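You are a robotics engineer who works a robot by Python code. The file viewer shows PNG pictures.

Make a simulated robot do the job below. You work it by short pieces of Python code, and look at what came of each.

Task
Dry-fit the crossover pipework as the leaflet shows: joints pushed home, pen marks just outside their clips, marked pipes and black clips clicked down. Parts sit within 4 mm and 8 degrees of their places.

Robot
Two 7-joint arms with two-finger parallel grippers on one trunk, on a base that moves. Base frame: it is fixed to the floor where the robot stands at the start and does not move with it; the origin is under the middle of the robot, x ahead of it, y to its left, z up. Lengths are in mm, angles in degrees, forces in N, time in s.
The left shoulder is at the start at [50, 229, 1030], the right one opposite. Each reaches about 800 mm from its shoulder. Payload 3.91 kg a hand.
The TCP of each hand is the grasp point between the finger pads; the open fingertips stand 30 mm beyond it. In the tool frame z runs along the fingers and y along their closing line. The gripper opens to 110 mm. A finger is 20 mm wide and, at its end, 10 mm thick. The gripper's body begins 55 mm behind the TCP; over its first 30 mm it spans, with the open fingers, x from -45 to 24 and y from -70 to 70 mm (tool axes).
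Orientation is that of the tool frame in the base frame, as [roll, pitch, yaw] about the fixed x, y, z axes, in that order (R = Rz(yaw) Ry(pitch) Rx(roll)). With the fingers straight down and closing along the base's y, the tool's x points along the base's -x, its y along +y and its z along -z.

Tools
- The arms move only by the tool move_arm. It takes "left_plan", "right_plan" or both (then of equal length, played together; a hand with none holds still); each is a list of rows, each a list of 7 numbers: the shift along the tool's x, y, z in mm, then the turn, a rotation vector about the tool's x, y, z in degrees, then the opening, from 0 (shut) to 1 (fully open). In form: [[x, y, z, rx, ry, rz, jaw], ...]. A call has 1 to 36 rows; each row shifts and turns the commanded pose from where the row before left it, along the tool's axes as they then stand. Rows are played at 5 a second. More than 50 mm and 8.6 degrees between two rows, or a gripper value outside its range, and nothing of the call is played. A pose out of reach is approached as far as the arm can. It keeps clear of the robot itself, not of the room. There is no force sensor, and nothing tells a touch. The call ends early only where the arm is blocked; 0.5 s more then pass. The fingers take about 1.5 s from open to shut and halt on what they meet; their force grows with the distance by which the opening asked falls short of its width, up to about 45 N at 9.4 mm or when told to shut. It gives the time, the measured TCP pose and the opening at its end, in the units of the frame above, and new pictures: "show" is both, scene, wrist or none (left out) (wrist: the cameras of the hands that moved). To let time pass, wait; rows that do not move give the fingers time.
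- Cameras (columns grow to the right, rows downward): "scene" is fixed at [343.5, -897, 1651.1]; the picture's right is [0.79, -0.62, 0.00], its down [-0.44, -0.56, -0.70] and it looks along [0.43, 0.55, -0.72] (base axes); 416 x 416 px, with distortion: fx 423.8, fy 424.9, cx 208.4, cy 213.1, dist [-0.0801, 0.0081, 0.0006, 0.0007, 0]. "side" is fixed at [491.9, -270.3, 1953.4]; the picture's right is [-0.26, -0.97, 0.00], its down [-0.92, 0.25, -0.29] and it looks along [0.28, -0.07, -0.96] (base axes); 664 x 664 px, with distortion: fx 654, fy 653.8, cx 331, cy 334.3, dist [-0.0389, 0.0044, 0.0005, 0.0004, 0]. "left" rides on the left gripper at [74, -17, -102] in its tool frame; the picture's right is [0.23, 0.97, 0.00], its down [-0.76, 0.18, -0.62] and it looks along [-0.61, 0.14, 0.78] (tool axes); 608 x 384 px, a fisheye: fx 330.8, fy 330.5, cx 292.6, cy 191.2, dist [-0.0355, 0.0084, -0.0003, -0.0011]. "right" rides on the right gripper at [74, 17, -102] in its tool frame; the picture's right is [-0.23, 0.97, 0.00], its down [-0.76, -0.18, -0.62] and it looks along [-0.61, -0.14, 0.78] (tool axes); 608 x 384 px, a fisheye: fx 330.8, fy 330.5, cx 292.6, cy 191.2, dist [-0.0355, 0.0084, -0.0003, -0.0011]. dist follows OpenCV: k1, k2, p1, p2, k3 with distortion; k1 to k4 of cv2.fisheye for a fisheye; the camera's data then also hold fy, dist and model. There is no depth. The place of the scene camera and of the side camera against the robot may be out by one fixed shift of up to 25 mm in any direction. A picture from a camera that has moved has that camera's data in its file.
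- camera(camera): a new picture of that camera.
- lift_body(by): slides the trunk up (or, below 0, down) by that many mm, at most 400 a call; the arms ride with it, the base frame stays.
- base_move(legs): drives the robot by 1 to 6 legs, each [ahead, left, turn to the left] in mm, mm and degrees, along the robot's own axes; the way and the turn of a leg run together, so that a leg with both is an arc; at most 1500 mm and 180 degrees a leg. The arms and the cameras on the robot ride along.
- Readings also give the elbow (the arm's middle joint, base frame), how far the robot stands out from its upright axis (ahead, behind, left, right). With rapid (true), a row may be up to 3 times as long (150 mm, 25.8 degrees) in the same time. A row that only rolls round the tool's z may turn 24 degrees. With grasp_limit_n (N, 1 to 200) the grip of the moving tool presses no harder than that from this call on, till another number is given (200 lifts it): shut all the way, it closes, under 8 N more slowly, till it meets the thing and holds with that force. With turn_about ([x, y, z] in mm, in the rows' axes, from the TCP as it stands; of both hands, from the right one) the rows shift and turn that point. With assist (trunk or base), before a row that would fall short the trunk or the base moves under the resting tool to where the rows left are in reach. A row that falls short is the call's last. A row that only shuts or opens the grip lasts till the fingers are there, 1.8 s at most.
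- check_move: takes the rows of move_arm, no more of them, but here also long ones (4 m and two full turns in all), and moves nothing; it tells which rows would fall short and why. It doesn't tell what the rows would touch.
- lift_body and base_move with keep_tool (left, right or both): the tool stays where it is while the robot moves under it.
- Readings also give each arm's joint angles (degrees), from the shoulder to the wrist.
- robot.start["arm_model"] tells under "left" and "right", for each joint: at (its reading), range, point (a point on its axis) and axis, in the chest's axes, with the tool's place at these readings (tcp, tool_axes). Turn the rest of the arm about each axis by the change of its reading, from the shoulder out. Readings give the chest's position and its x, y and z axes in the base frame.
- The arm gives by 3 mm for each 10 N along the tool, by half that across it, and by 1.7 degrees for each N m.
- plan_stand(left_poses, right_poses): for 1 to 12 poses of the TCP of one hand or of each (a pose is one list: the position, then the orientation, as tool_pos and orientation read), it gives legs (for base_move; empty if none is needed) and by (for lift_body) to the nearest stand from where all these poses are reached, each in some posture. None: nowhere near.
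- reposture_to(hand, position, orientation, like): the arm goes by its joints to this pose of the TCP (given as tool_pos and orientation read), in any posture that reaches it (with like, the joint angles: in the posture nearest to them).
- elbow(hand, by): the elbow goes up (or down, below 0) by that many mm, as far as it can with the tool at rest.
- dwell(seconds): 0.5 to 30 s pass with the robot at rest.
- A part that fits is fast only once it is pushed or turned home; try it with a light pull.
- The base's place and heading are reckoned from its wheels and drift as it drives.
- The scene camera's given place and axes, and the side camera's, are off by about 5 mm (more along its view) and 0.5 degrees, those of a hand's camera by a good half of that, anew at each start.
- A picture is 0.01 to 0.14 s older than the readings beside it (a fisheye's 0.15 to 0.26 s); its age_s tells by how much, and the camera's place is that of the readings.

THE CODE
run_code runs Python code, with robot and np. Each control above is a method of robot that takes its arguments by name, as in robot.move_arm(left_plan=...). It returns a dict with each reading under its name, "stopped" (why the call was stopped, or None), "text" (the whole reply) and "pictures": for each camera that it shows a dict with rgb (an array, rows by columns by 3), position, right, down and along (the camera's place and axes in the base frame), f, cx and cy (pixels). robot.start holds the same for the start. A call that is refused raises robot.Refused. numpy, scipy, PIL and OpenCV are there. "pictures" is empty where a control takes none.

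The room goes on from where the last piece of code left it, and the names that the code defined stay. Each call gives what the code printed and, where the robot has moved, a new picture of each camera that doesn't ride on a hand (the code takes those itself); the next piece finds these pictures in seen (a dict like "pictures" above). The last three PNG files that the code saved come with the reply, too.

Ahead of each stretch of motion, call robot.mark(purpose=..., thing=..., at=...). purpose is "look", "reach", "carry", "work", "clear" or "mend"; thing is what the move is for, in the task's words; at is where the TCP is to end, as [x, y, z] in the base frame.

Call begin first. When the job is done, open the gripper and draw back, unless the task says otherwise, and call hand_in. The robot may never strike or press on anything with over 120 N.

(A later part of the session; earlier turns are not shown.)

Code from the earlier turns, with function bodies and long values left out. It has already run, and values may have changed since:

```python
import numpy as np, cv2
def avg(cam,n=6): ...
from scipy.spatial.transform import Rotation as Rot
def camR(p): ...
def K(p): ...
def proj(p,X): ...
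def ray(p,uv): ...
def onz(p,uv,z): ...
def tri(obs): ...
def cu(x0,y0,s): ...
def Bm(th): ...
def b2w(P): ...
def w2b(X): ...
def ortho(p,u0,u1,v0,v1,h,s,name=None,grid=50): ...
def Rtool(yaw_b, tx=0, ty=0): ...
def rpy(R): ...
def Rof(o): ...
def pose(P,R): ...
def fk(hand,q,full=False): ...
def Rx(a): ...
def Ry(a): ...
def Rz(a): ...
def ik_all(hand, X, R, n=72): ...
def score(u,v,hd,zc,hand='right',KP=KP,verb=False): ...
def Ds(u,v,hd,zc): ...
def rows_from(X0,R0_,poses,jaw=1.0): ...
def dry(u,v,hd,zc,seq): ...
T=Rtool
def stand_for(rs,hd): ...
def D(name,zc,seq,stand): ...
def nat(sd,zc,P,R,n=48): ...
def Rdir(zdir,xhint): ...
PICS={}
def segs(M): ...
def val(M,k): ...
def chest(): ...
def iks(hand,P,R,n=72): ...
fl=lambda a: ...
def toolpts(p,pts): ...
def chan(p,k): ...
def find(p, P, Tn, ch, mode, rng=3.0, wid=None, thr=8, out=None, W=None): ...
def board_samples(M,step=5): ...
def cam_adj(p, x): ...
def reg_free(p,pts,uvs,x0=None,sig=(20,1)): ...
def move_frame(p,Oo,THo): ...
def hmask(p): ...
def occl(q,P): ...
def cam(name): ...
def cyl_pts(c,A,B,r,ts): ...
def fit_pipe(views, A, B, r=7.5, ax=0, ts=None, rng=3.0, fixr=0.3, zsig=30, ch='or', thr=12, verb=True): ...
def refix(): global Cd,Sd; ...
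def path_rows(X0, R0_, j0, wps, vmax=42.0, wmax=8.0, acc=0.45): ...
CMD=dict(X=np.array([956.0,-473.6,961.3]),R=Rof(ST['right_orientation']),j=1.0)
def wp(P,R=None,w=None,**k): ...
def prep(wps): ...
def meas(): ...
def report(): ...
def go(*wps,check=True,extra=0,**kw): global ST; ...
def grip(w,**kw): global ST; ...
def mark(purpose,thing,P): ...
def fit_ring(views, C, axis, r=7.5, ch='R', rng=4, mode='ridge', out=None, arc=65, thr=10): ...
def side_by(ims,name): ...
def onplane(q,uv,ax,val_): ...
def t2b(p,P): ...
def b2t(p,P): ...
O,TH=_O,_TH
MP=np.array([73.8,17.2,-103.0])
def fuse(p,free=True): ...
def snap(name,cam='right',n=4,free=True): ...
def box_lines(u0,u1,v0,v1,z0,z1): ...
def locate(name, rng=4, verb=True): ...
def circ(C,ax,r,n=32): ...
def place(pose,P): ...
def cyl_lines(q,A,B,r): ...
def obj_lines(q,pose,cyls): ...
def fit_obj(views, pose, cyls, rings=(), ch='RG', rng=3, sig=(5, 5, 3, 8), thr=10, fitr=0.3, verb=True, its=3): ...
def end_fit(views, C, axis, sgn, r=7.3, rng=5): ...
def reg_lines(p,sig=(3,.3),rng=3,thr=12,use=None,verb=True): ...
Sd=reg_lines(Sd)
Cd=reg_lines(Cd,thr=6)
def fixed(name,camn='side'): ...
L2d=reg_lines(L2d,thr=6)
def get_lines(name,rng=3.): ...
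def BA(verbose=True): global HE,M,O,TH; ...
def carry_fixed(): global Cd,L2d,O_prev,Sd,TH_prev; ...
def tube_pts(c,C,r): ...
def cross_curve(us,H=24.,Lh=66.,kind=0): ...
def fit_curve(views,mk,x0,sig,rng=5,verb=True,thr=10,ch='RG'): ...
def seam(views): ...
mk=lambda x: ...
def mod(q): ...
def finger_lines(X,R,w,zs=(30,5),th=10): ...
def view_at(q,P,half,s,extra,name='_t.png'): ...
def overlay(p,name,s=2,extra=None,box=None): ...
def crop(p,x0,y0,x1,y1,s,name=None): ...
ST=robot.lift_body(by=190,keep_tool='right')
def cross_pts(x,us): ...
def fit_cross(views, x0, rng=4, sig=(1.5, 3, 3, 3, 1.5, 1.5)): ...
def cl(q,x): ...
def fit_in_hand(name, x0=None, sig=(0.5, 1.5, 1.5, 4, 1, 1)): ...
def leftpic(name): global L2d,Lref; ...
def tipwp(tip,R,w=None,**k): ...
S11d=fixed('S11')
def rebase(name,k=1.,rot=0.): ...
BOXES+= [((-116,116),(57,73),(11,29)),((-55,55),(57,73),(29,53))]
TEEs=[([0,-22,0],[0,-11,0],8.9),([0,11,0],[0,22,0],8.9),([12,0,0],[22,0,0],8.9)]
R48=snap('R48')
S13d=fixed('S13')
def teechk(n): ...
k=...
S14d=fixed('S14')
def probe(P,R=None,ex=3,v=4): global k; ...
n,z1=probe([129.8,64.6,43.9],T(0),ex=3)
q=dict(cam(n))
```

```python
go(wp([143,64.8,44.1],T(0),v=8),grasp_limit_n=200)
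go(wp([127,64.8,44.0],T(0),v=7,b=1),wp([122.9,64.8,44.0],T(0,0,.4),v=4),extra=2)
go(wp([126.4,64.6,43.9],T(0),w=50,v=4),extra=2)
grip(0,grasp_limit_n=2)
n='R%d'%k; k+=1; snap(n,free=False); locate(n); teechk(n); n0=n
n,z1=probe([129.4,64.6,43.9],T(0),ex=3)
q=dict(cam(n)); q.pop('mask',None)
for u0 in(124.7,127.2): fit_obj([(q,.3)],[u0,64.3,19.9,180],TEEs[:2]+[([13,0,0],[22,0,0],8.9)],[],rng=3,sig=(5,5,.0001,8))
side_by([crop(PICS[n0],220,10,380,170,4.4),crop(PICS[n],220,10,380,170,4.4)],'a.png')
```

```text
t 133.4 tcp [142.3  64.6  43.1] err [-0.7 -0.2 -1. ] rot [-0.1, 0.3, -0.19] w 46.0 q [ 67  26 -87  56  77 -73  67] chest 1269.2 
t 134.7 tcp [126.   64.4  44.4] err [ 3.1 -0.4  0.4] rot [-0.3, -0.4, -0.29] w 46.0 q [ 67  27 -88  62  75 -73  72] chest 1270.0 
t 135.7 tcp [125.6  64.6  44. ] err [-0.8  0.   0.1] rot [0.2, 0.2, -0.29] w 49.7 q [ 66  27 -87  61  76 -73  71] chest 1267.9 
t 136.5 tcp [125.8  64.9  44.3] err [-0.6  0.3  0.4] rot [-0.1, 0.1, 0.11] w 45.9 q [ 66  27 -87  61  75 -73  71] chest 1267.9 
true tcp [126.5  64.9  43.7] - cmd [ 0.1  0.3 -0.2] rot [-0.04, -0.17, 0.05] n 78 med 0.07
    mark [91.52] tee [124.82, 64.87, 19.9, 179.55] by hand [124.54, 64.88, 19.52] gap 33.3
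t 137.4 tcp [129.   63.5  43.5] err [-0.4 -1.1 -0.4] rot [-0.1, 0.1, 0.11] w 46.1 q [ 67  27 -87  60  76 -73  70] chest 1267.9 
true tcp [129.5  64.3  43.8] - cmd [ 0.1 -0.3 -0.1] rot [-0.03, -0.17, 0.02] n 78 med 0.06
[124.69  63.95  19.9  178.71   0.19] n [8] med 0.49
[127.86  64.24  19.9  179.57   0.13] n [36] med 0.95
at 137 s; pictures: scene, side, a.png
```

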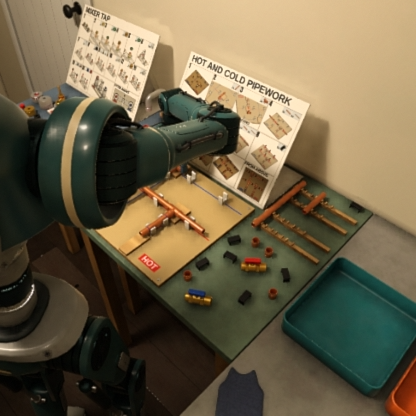

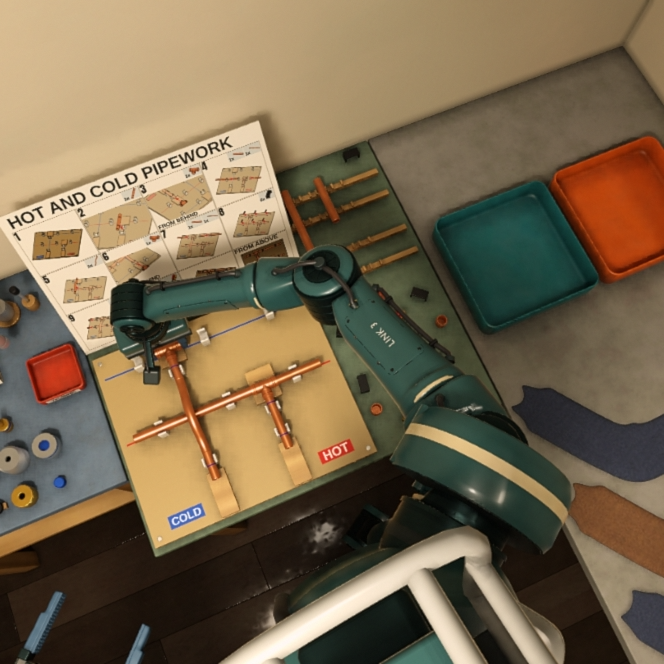

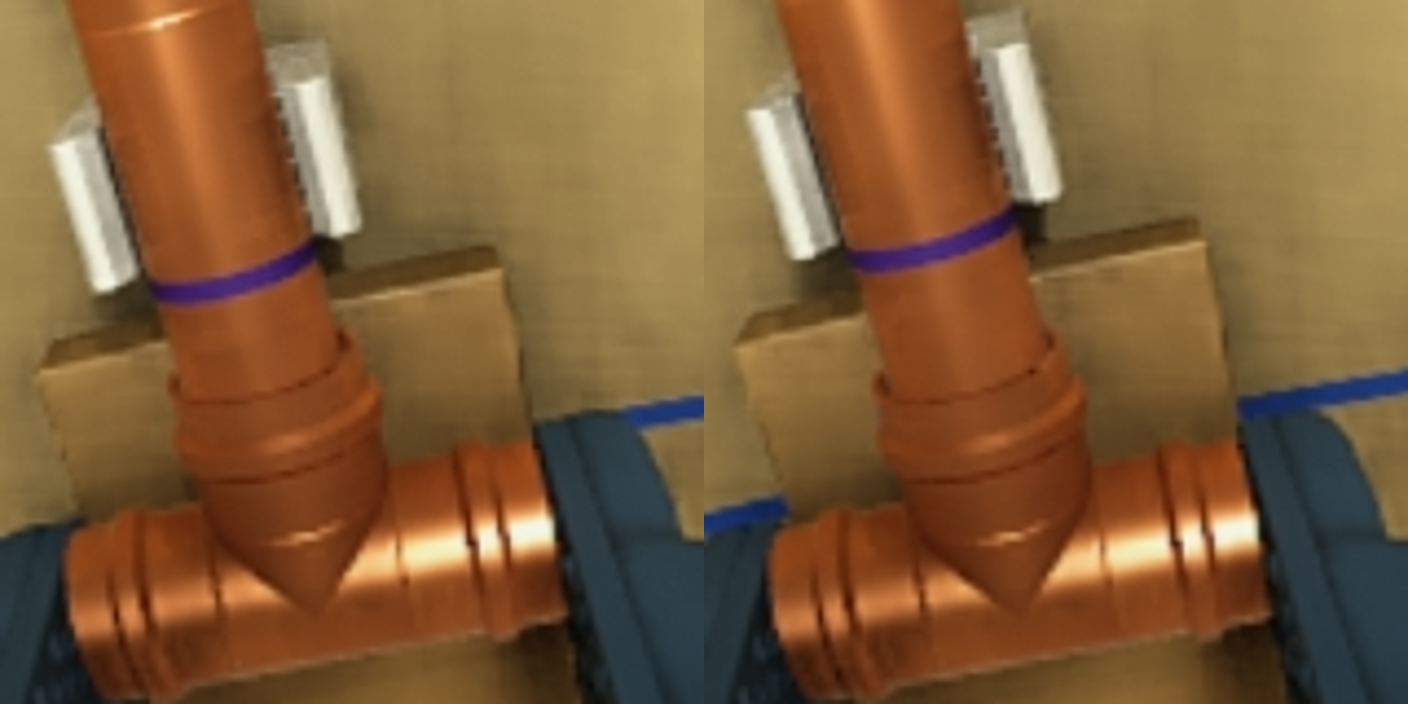

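```python
go(wp([124.4,64.6,43.9],T(0),v=4),extra=1,grasp_limit_n=200)
mark('clear','second tee',[126,64.6,90])
go(wp([126.0,64.6,43.9],v=4))
go(wp([126.0,64.6,43.9],w=54),extra=2)
n='R%d'%k; k+=1; snap(n,free=False); locate(n); teechk(n)
print('leaflet edge',w2b(onz(S14d,[[302,268]],O[2]-12)))
for nm in('R2','R3','R16','R23'):
    pass
side_by([ortho(cam('R2'),150,260,-270,-190,0,6,None,10),ortho(cam('R23'),150,260,-270,-190,-12,6,None,10),ortho(S14d,150,260,-270,-190,-12,6,None,10)],'a.png')
crop(R48,180,190,360,260,8,'b.png')
```

```text
t 138.1 tcp [125.5  65.3  43.2] err [ 1.1  0.7 -0.7] rot [0.0, -0.1, 0.01] w 45.3 q [ 66  28 -87  62  75 -73  71] chest 1269.5 
t 138.7 tcp [125.6  65.3  43.1] err [-0.4  0.7 -0.8] rot [-0.1, 0.1, 0.01] w 45.3 q [ 66  27 -87  61  75 -73  71] chest 1269.5 
t 139.6 tcp [125.6  65.3  43. ] err [-0.4  0.7 -0.9] rot [-0.1, 0.1, 0.01] w 53.9 q [ 66  27 -87  61  75 -73  71] chest 1269.5 
true tcp [126.2  64.8  43.7] - cmd [ 0.2  0.2 -0.2] rot [-0.08, -0.24, 0.02] n 76 med 0.07
    mark [91.48] tee [124.61, 64.74, 19.9, 179.68] by hand [124.31, 64.81, 19.48] gap 33.12
leaflet edge [[ 186.9 -213.9  -12. ]]
at 140 s; pictures: scene, side, a.png, b.png
```

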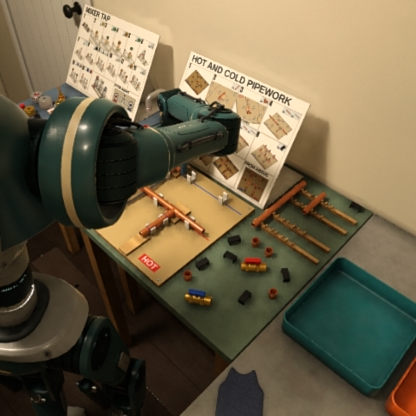

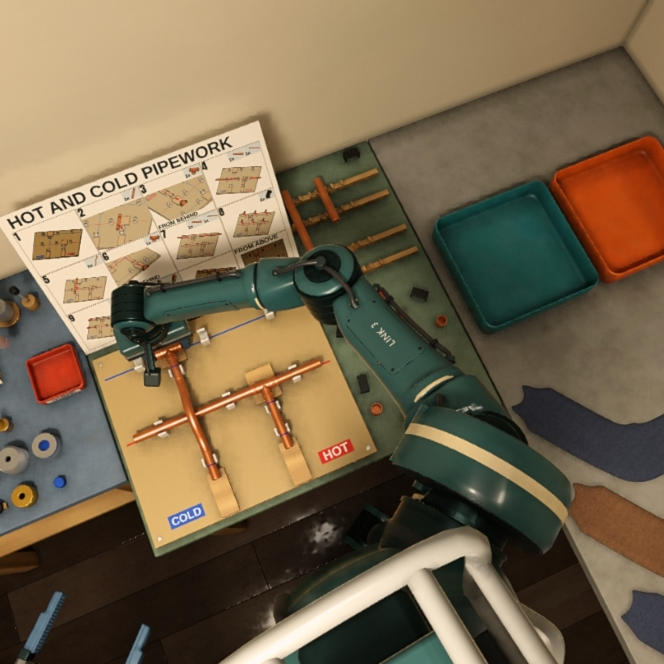

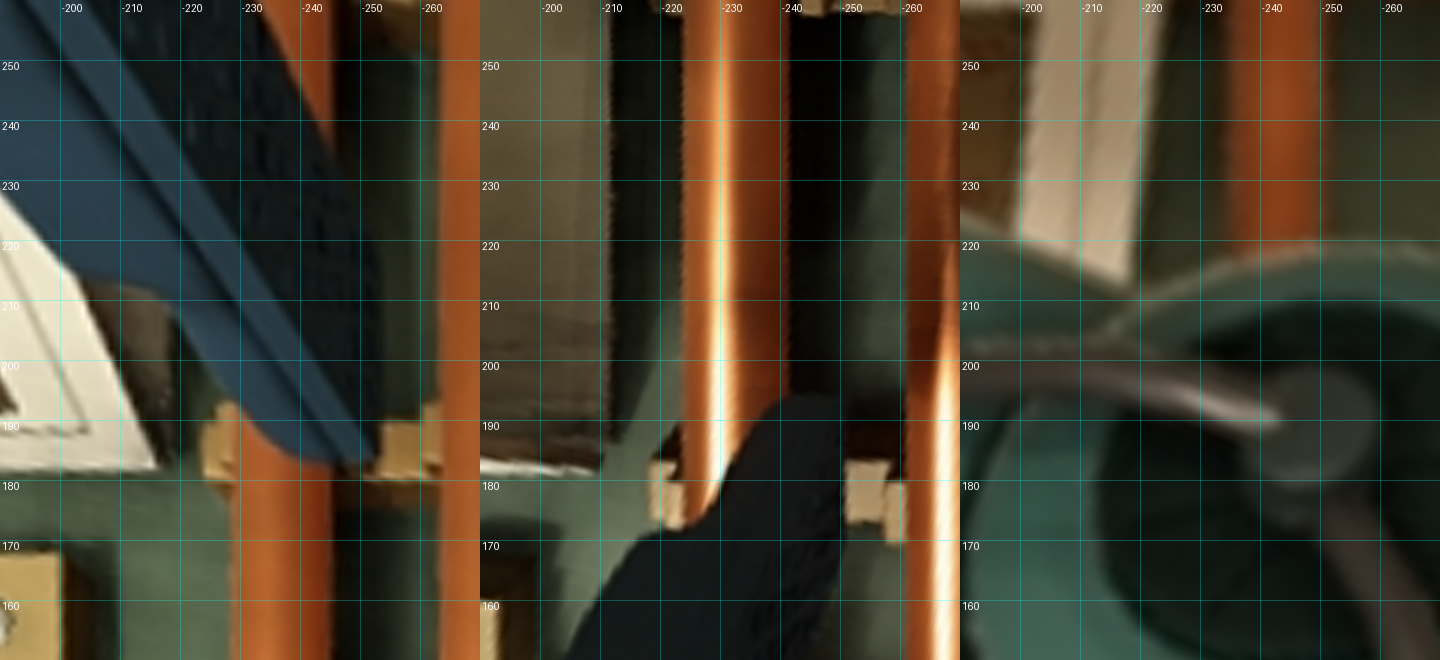

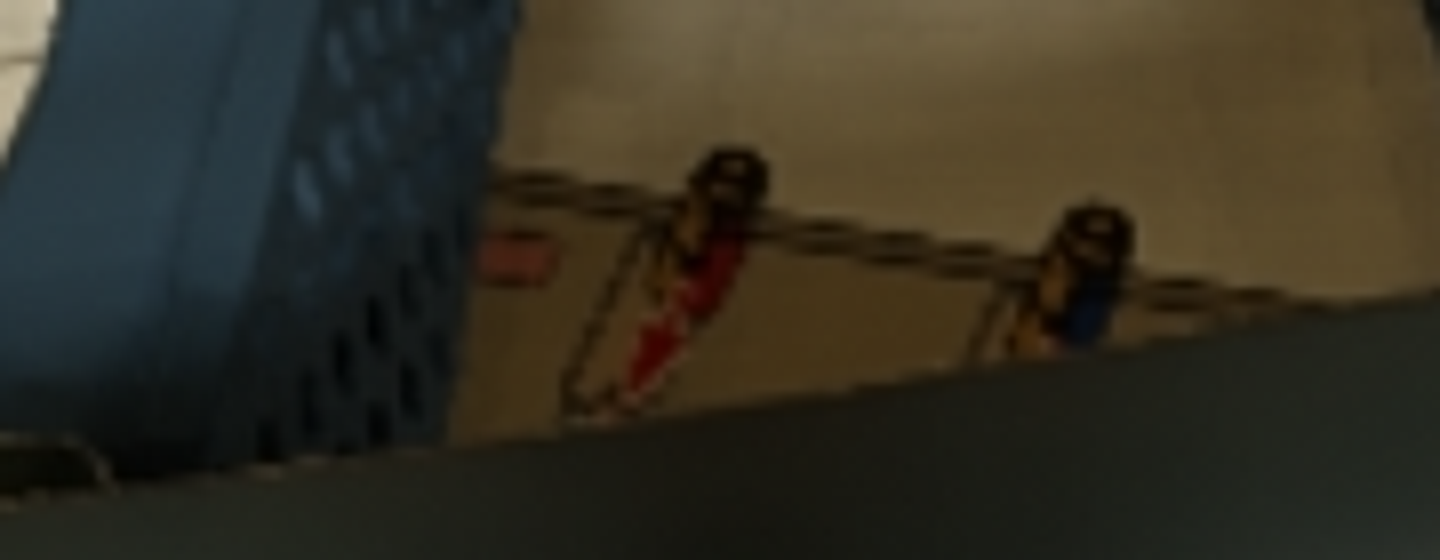

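```python
BOXES+= [((113,135),(40,90),(9,30))]
def Rb(axis,deg): return Bm(TH)@Rot.from_rotvec(np.radians(deg)*np.array(axis,float)).as_matrix()@Bm(TH).T
def zb(R): return (Bm(TH).T@R)[:,2]
def look(free=True,loc=True):
    global k
    n='R%d'%k; k+=1; snap(n,free=free); PICS[n]['e']=np.zeros(6)
    if loc: locate(n)
    return n
Rl=Rb([1,0,0],8)@T(0,0,-20); G=np.array([202,-239.7,7.5]); Pg=G-22.5*zb(Rl)
go(wp([126,64.7,75],v=20))
mark('reach','long pipe for the cold main',Pg)
go(wp([122,55,100],b=20),wp(Pg-85*zb(Rl),Rl,21,b=25),wp(Pg-36*zb(Rl),v=14),extra=3)
n=look(); q=cam(n)
a,b=fit_pipe([(q,.3)],[150,-239.7,7.5],[250,-239.7,7.5],ch='RG',r=7.35,zsig=.001,rng=5)
overlay(q,'a.png',2.4,cyl_lines(q,[112.5,a[1],a[2]],[250,b[1],b[2]],7.5)+finger_lines(b2w(Pg),Rl,21),(0,0,608,260))
```

```text
t 140.7 tcp [126.   64.4  74.3] err [ 0.  -0.3 -0.7] rot [-0.1, 0.1, -0.09] w 53.9 q [ 69  29 -88  65  77 -76  73] chest 1271.7 
t 144.0 tcp [ 180.9 -246.8   61.3] err [-1.   0.5 -0.6] rot [-0.09, 0.2, -0.12] w 21.1 q [ 56  81 -90  96  62 -41  67] chest 1271.2 
true tcp [ 181.4 -247.7   61.2] - cmd [-0.6 -0.3 -0.8] rot [-0.18, 0.19, -0.15] n 24 med 0.02
[ 150.   -239.75    7.5 ] [ 250.   -239.92    7.5 ] r 7.32 n [36] med 0.37
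at 144 s; pictures: scene, side, a.png
```

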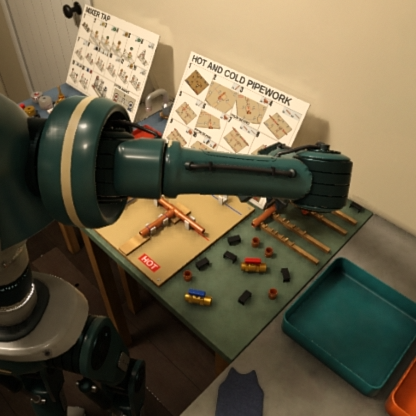

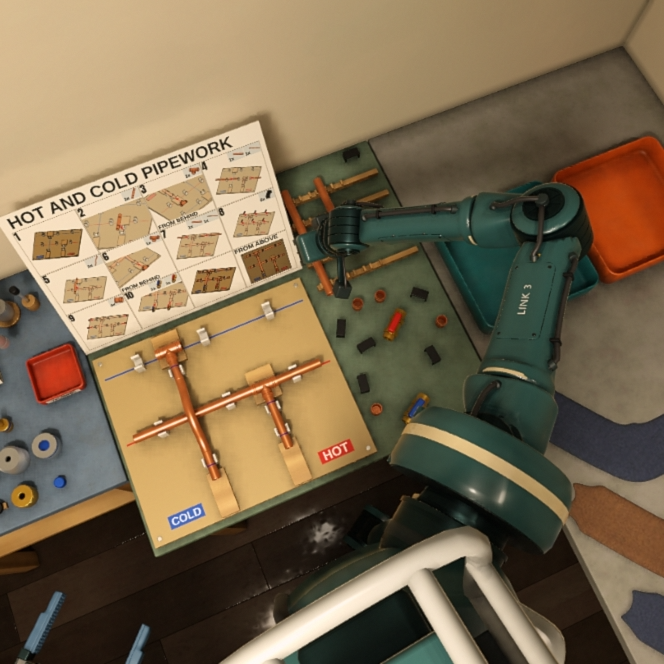

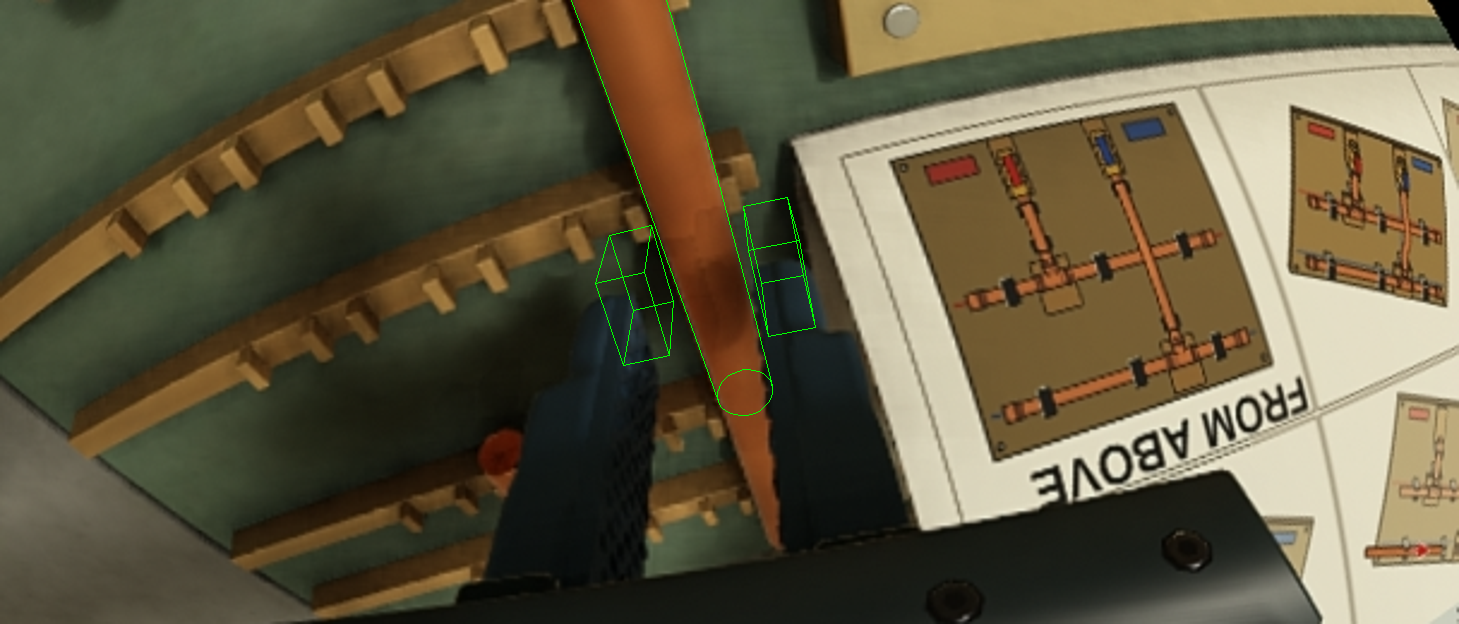

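```python
rebase(n,.9)
go(wp(Pg+[.5,-.1,0],v=10))
grip(0)
n1=look(free=False); Gl=b2t(dict(X=PICS[n1]['Xt'],R=PICS[n1]['Rt']),[337.4,-239.8,7.5]); print('far end in tool',Gl)
Rpl=T(90,0,-20)
def tcp_for(Pobj,R,inhand): return np.array(Pobj,float)-(Bm(TH).T@R)@inhand
Ppre=tcp_for([124.4,37,20.3],Rpl,Gl); print(Ppre)
mark('carry','long pipe for the cold main',Ppre)
P0=w2b(CMD['X'])
go(wp(P0+[-12,-4,45],b=15,v=16),wp([90,-255,90],T(12,0,-20),b=40),wp([95,-150,90],T(70,0,-20),b=30),wp(Ppre+[0,0,42],Rpl,b=10),wp(Ppre+[0,0,18],v=10),extra=3)
n=look(); q=cam(n); a,b=fit_pipe([(q,.3)],[124.4,-150,38],[124.4,-110,38],ax=1,ch='RG',r=7.35,zsig=.001,rng=5)
crop(PICS[n],0,0,608,260,2.4,'a.png')
```

```text
t 145.4 tcp [ 194.4 -242.2   29.2] err [-0.4  0.5  0.8] rot [-0.28, 0.21, -0.19] w 21.1 q [ 54  76 -90  89  62 -38  66] chest 1271.2 
t 146.2 tcp [ 195.5 -243.6   29.9] err [ 0.7 -0.9  1.5] rot [-0.28, 0.21, -0.19] w 13.4 q [ 54  76 -90  89  63 -38  66] chest 1271.2 
true tcp [ 195.3 -242.9   29.7] - cmd [ 0.5 -0.1  1.2] rot [-0.3, 0.22, -0.21] n 19 med 0.03
far end in tool [-126.1    0.7   69.2]
[ 125.1 -105.2   42.2]
t 149.8 tcp [ 111.2 -136.4   91.1] err [-13.8 -31.2  30.9] rot [-1.36, -0.42, -12.89] w 0.0 q [ 65  76 -93 104  80 -47 -12] chest 1267.8 STOP stopped in row 16 (right hand): the arm was blocked; the commanded pose is now the measured one
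t: 149.8
left_tool_pos: [462.4, 46.5, 1060.3]
left_orientation: [-179.6, -78.0, -33.7]
left_grip_width: 110.0
left_joint angles: [57.6, 82.0, -91.3, 122.2, -5.4, 32.8, -118.3]
left_elbow: [39.2, 139.8, 1233.9]
right_tool_pos: [891.4, -278.2, 921.1]
right_orientation: [-179.4, 18.7, -94.0]
right_grip_width: 0.0
right_joint angles: [65.3, 75.6, -92.9, 104.5, 80.1, -47.3, -12.0]
right_elbow: [800.4, -596.4, 1228.0]
right joints allow a turn about the tool's z of: [180.0, -160.0]
trunk travel left (down, up): [-489.0, 14.0]
robot x, y, heading: [337.4, -316.8, 44.1]
stands out: [466.0, 295.0, 595.0, 585.0]
chest position: [336.6, -315.7, 1267.8]
chest axes: [[0.7182, 0.6958, 0.0001], [-0.6958, 0.7182, 0.0001], [0.0, -0.0001, 1.0]]
stopped in row 16 (right hand): the arm was blocked; the commanded pose is now the measured one
Traceback (most recent call last):
  File "code96", line 10, in <module>
    go(wp(P0+[-12,-4,45],b=15,v=16),wp([90,-255,90],T(12,0,-20),b=40),wp([95,-150,90],T(70,0,-20),b=30),wp(Ppre+[0,0,42],Rpl,b=10),wp(Ppre+[0,0,18],v=10),extra=3)
    ~~^^^^^^^^^^^^^^^^^^^^^^^^^^^^^^^^^^^^^^^^^^^^^^^^^^^^^^^^^^^^^^^^^^^^^^^^^^^^^^^^^^^^^^^^^^^^^^^^^^^^^^^^^^^^^^^^^^^^^^^^^^^^^^^^^^^^^^^^^^^^^^^^^^^^^^^^^^^^
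  File "code23", line 79, in go
    if ST['stopped']: print(ST['text']); raise RuntimeError('stopped')
                                         ^^^^^^^^^^^^^^^^^^^^^^^^^^^^^
RuntimeError: stopped
at 150 s; pictures: scene, side
```

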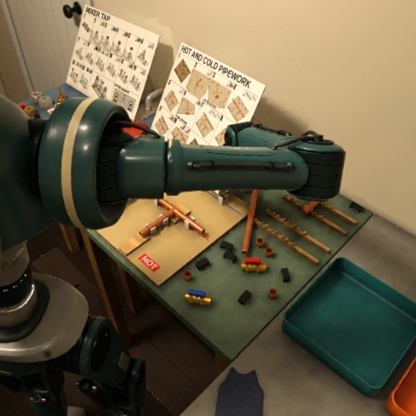

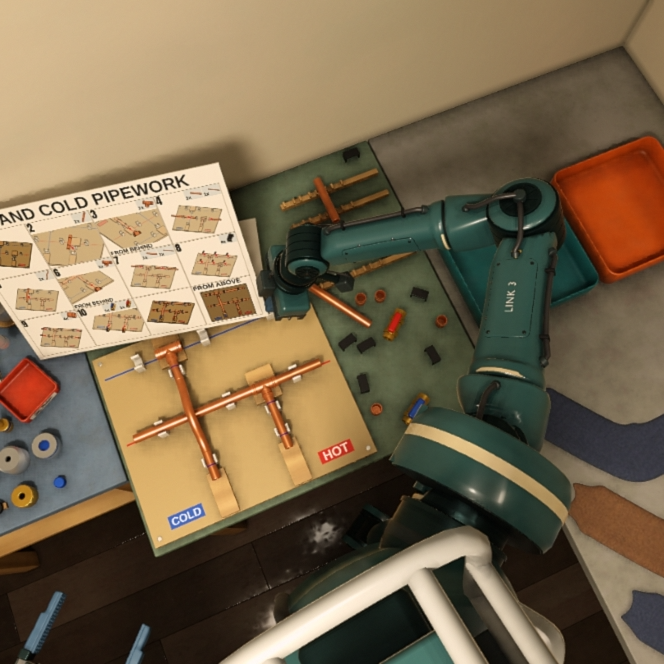

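```python
CMD.update(X=np.array(ST['right_tool_pos']),R=Rof(ST['right_orientation']),j=0.)
S15d=fixed('S15'); C15d=fixed('C15','scene'); pl=snap('L15','left',8); n=look(free=False,loc=False)
crop(S15d,0,140,440,470,3.3,'a.png'); crop(pl,0,0,480,220,3,'b.png'); crop(PICS[n],0,0,608,260,2.4,'c.png')
```

```text
at 151 s; pictures: a.png, b.png, c.png
```

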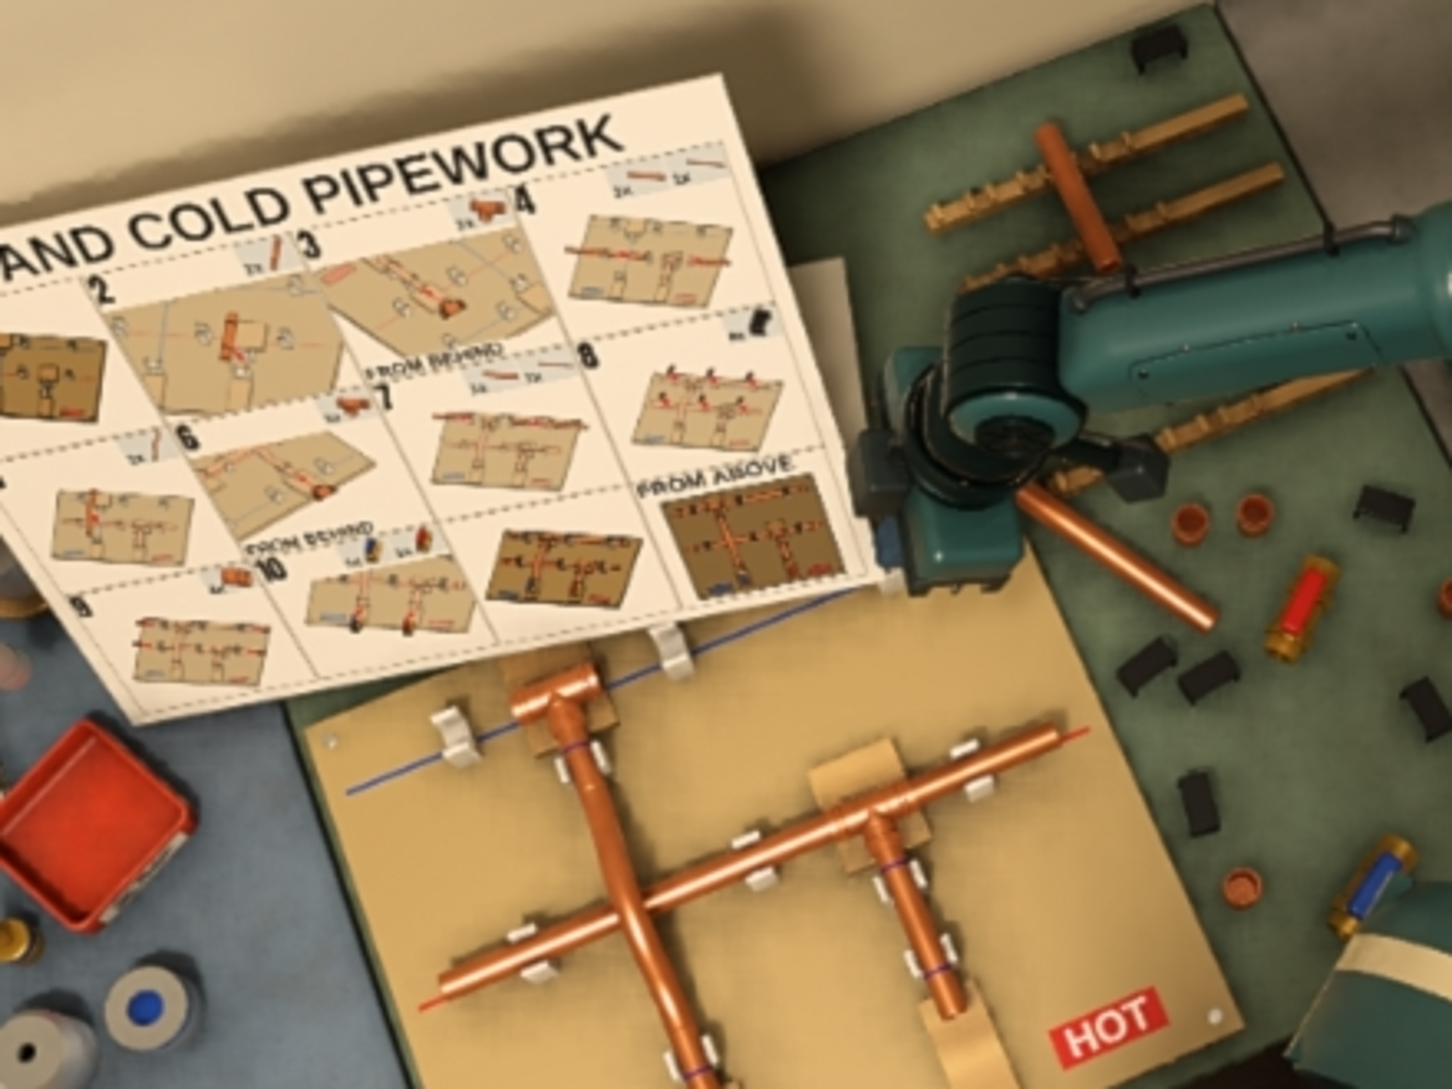

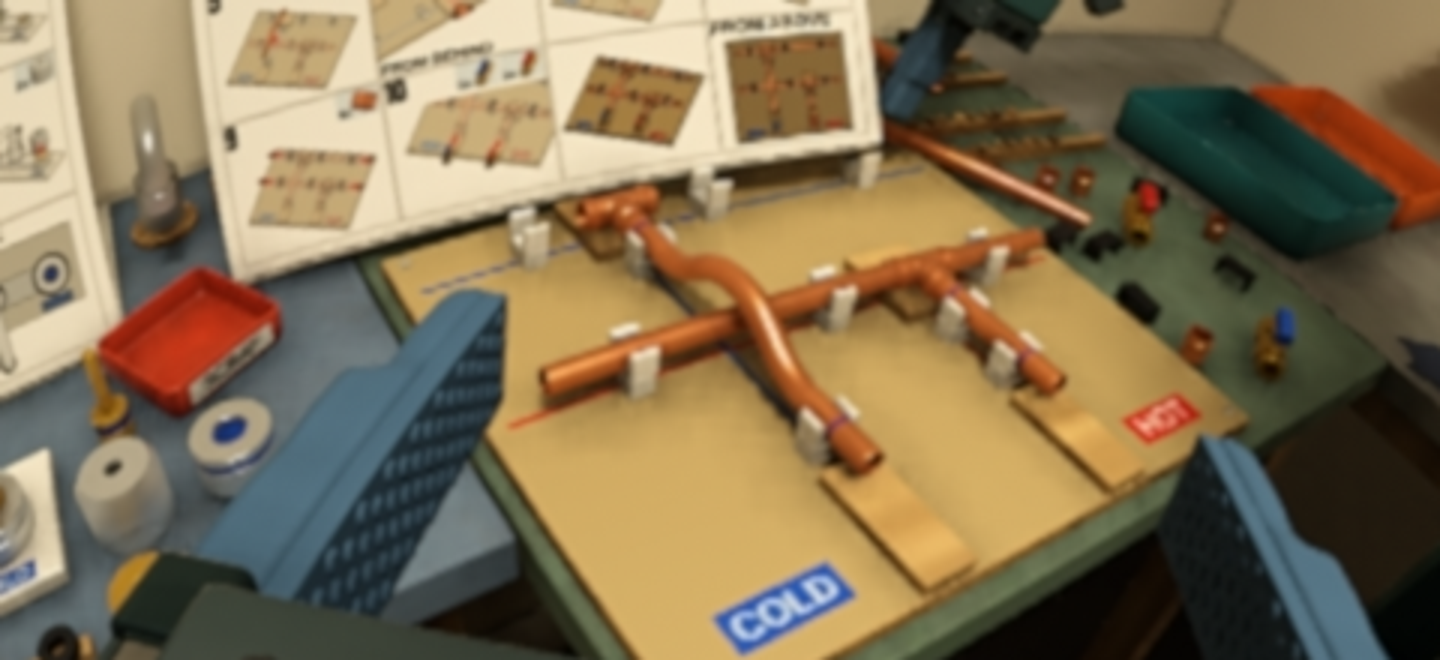

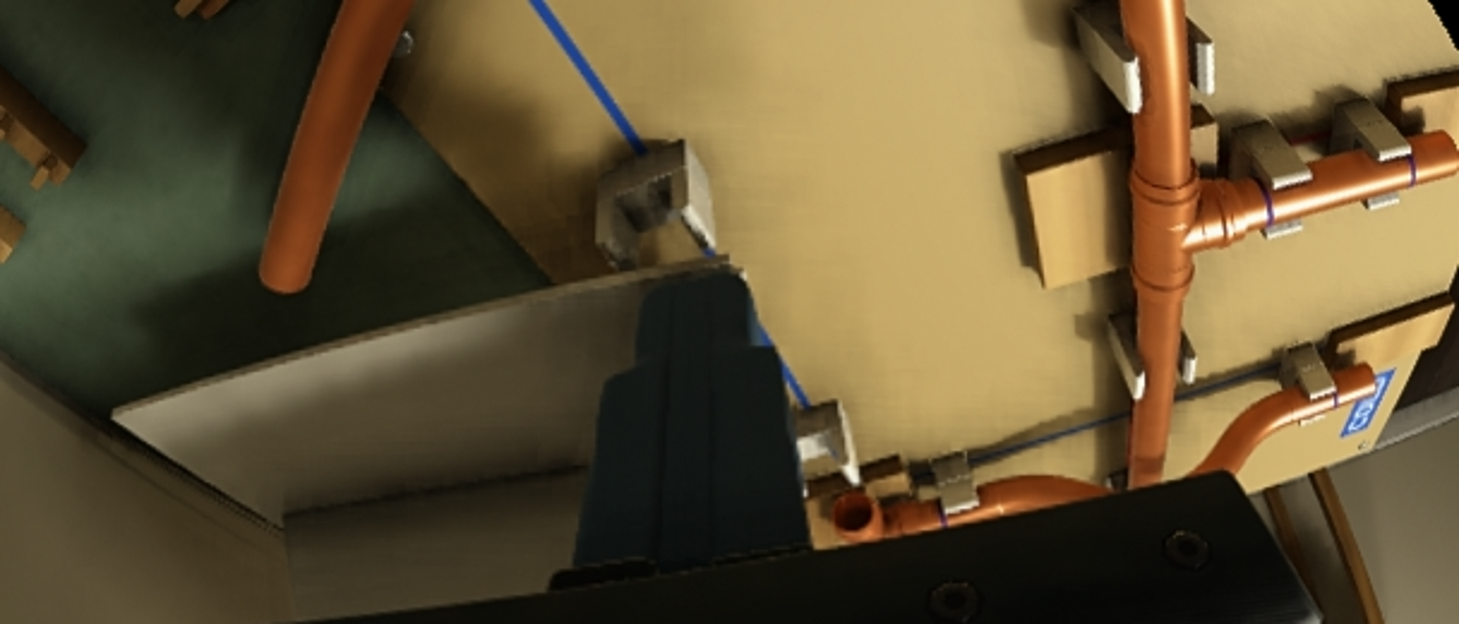

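```python
import inspect
S16=fixed('S16','side'); C16=fixed('C16','scene')
side_by([crop(Sd,0,60,480,560,1.9),crop(S16,0,60,480,560,1.9)],'a.png')
side_by([crop(Cd,0,0,416,416,2.2),crop(C16,0,0,416,416,2.2)],'b.png')
L16=snap('L16','left',8)
side_by([crop(L2d,0,0,608,384,1.5),crop(L16,0,0,608,384,1.5)],'c.png')
report()
```

```text
t 149.8 tcp [ 111.2 -136.4   91.1] err [0. 0. 0.] rot [0.0, 0.0, 0.0] w 0.0 q [ 65  76 -93 104  80 -47 -12] chest 1267.8 STOP stopped in row 16 (right hand): the arm was blocked; the commanded pose is now the measured one
at 151 s; pictures: a.png, b.png, c.png
```

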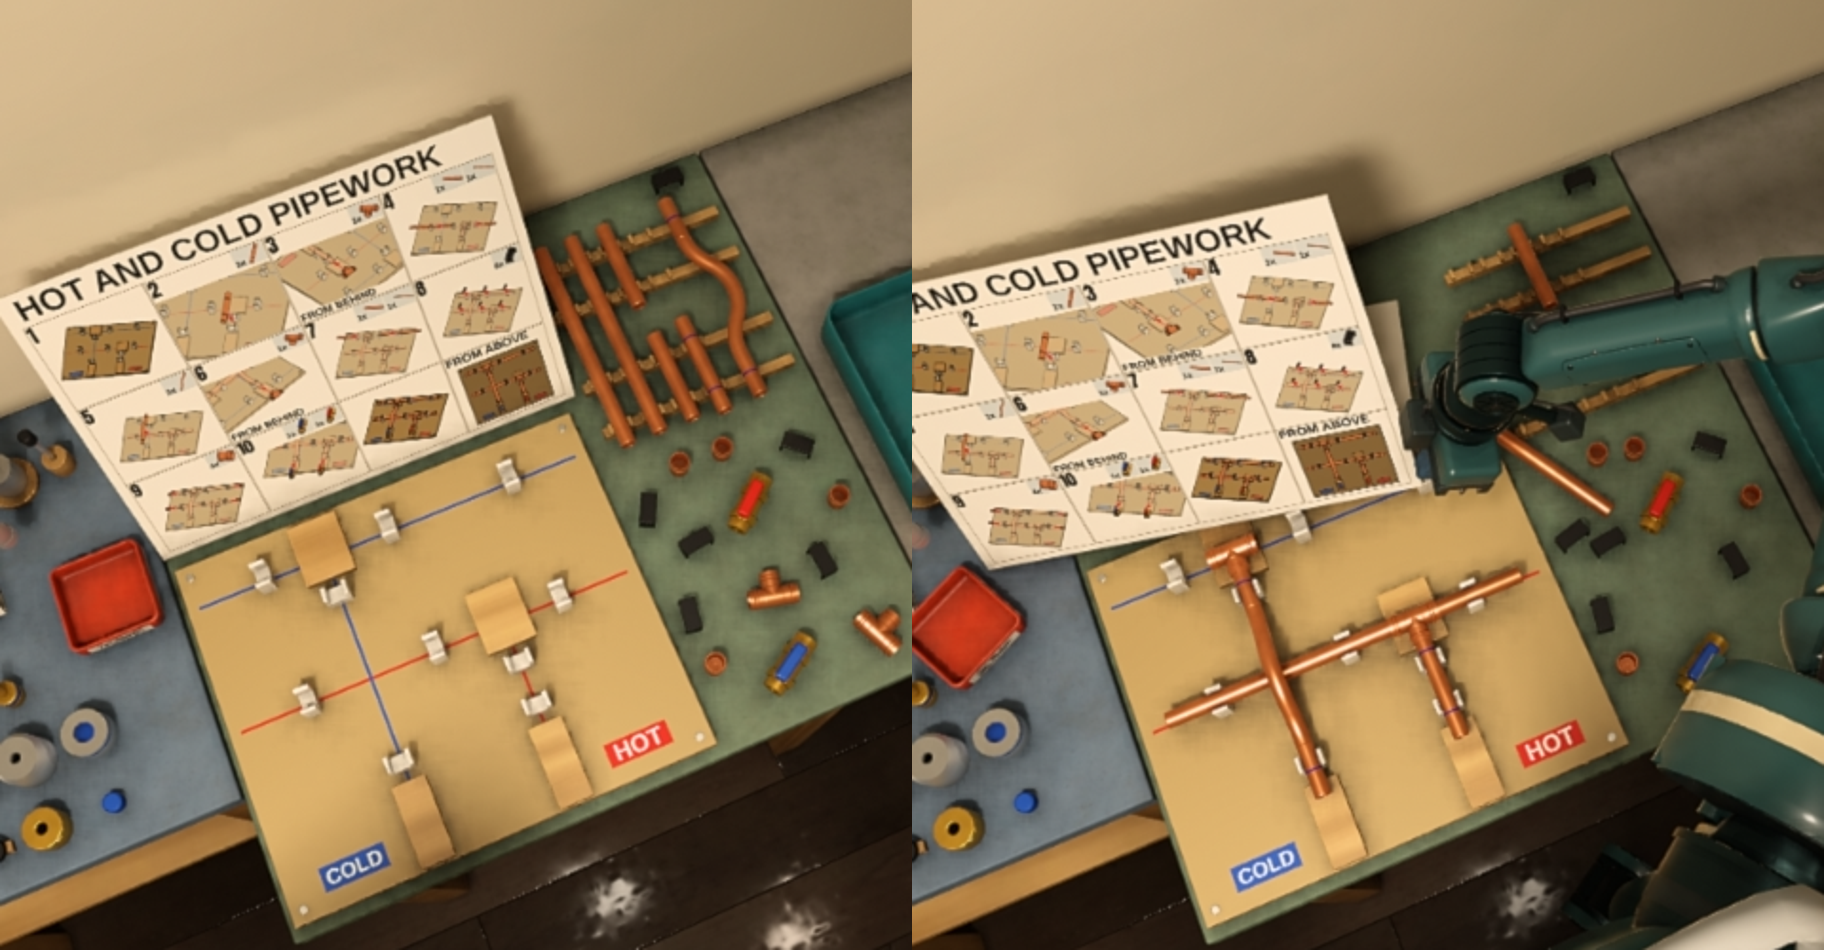

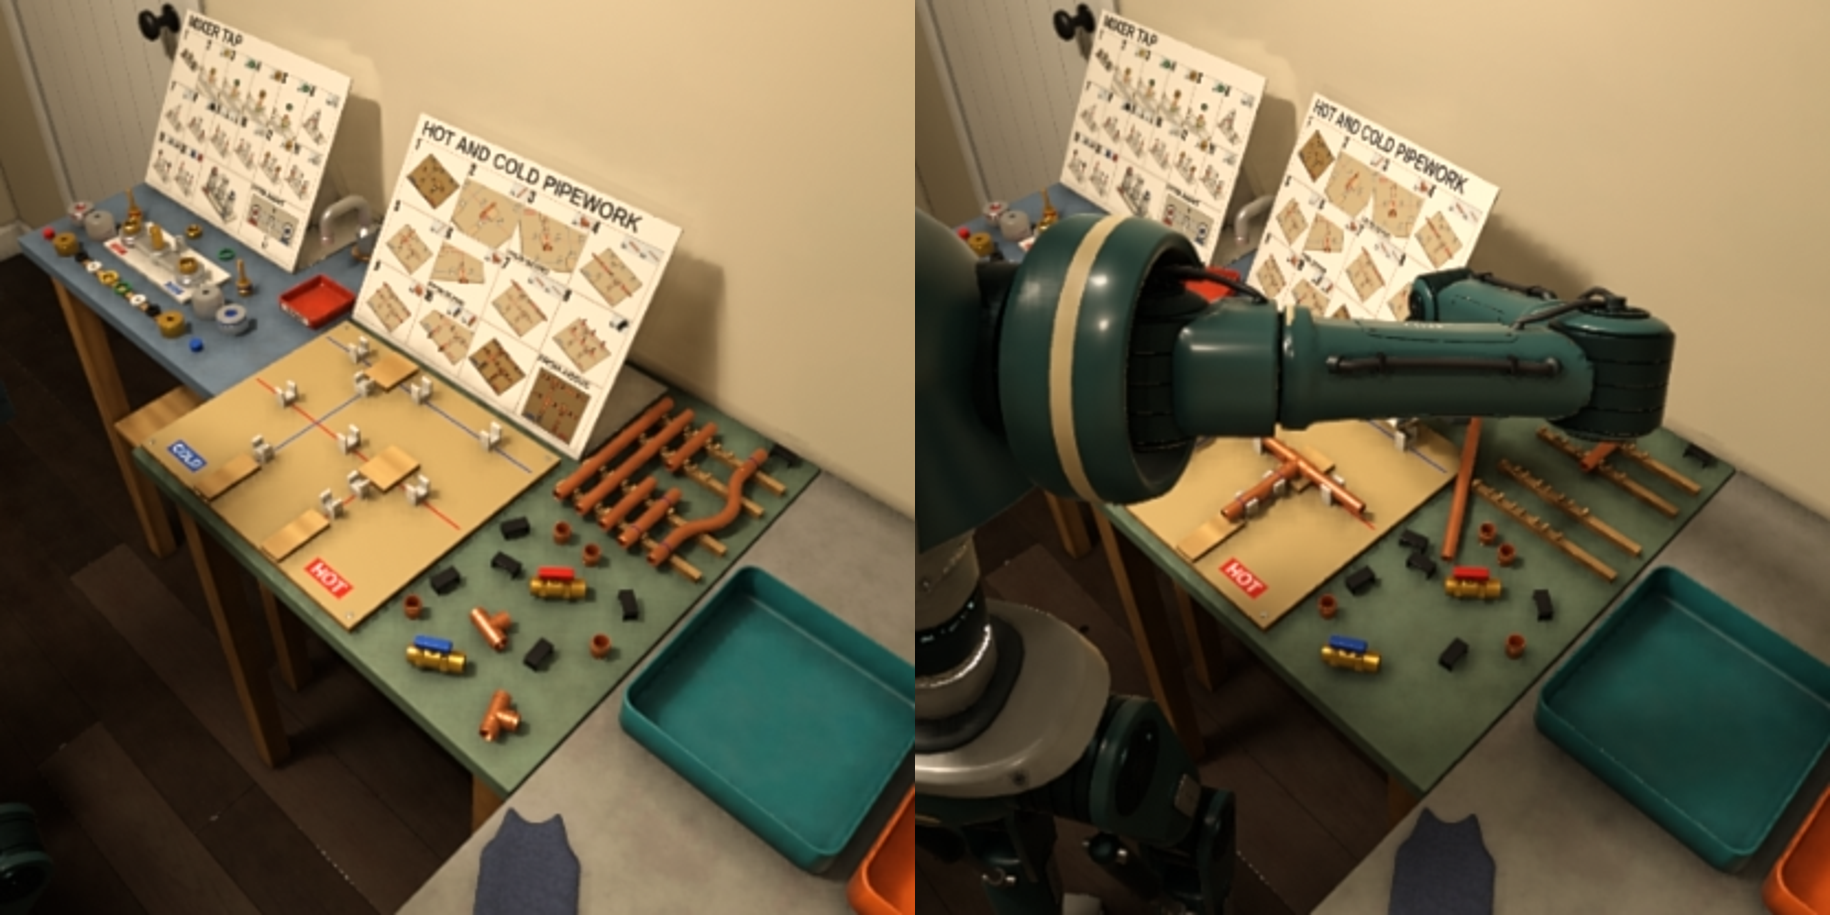

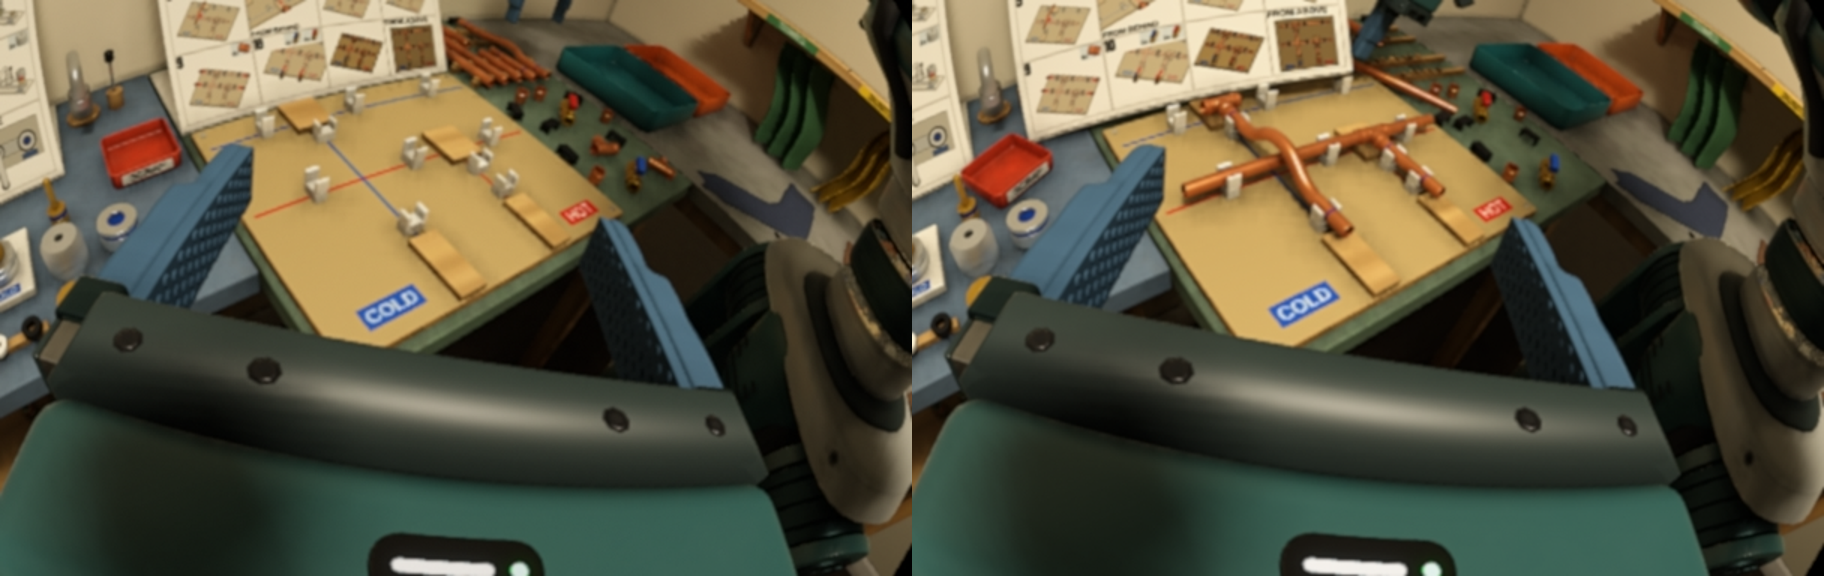

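```python
R70=snap('Rm0','right',6,free=False)
side_by([crop(R70,0,0,608,384,1.6),crop(L16,50,0,400,160,2.6)],'a.png')
side_by([crop(S16,190,140,400,360,4.3),crop(Sd,190,100,400,320,4.3)],'b.png')
side_by([crop(Cd,240,90,360,230,7),crop(Cd,110,30,230,170,7)],'c.png')
```

```text
at 151 s; pictures: a.png, b.png, c.png
```

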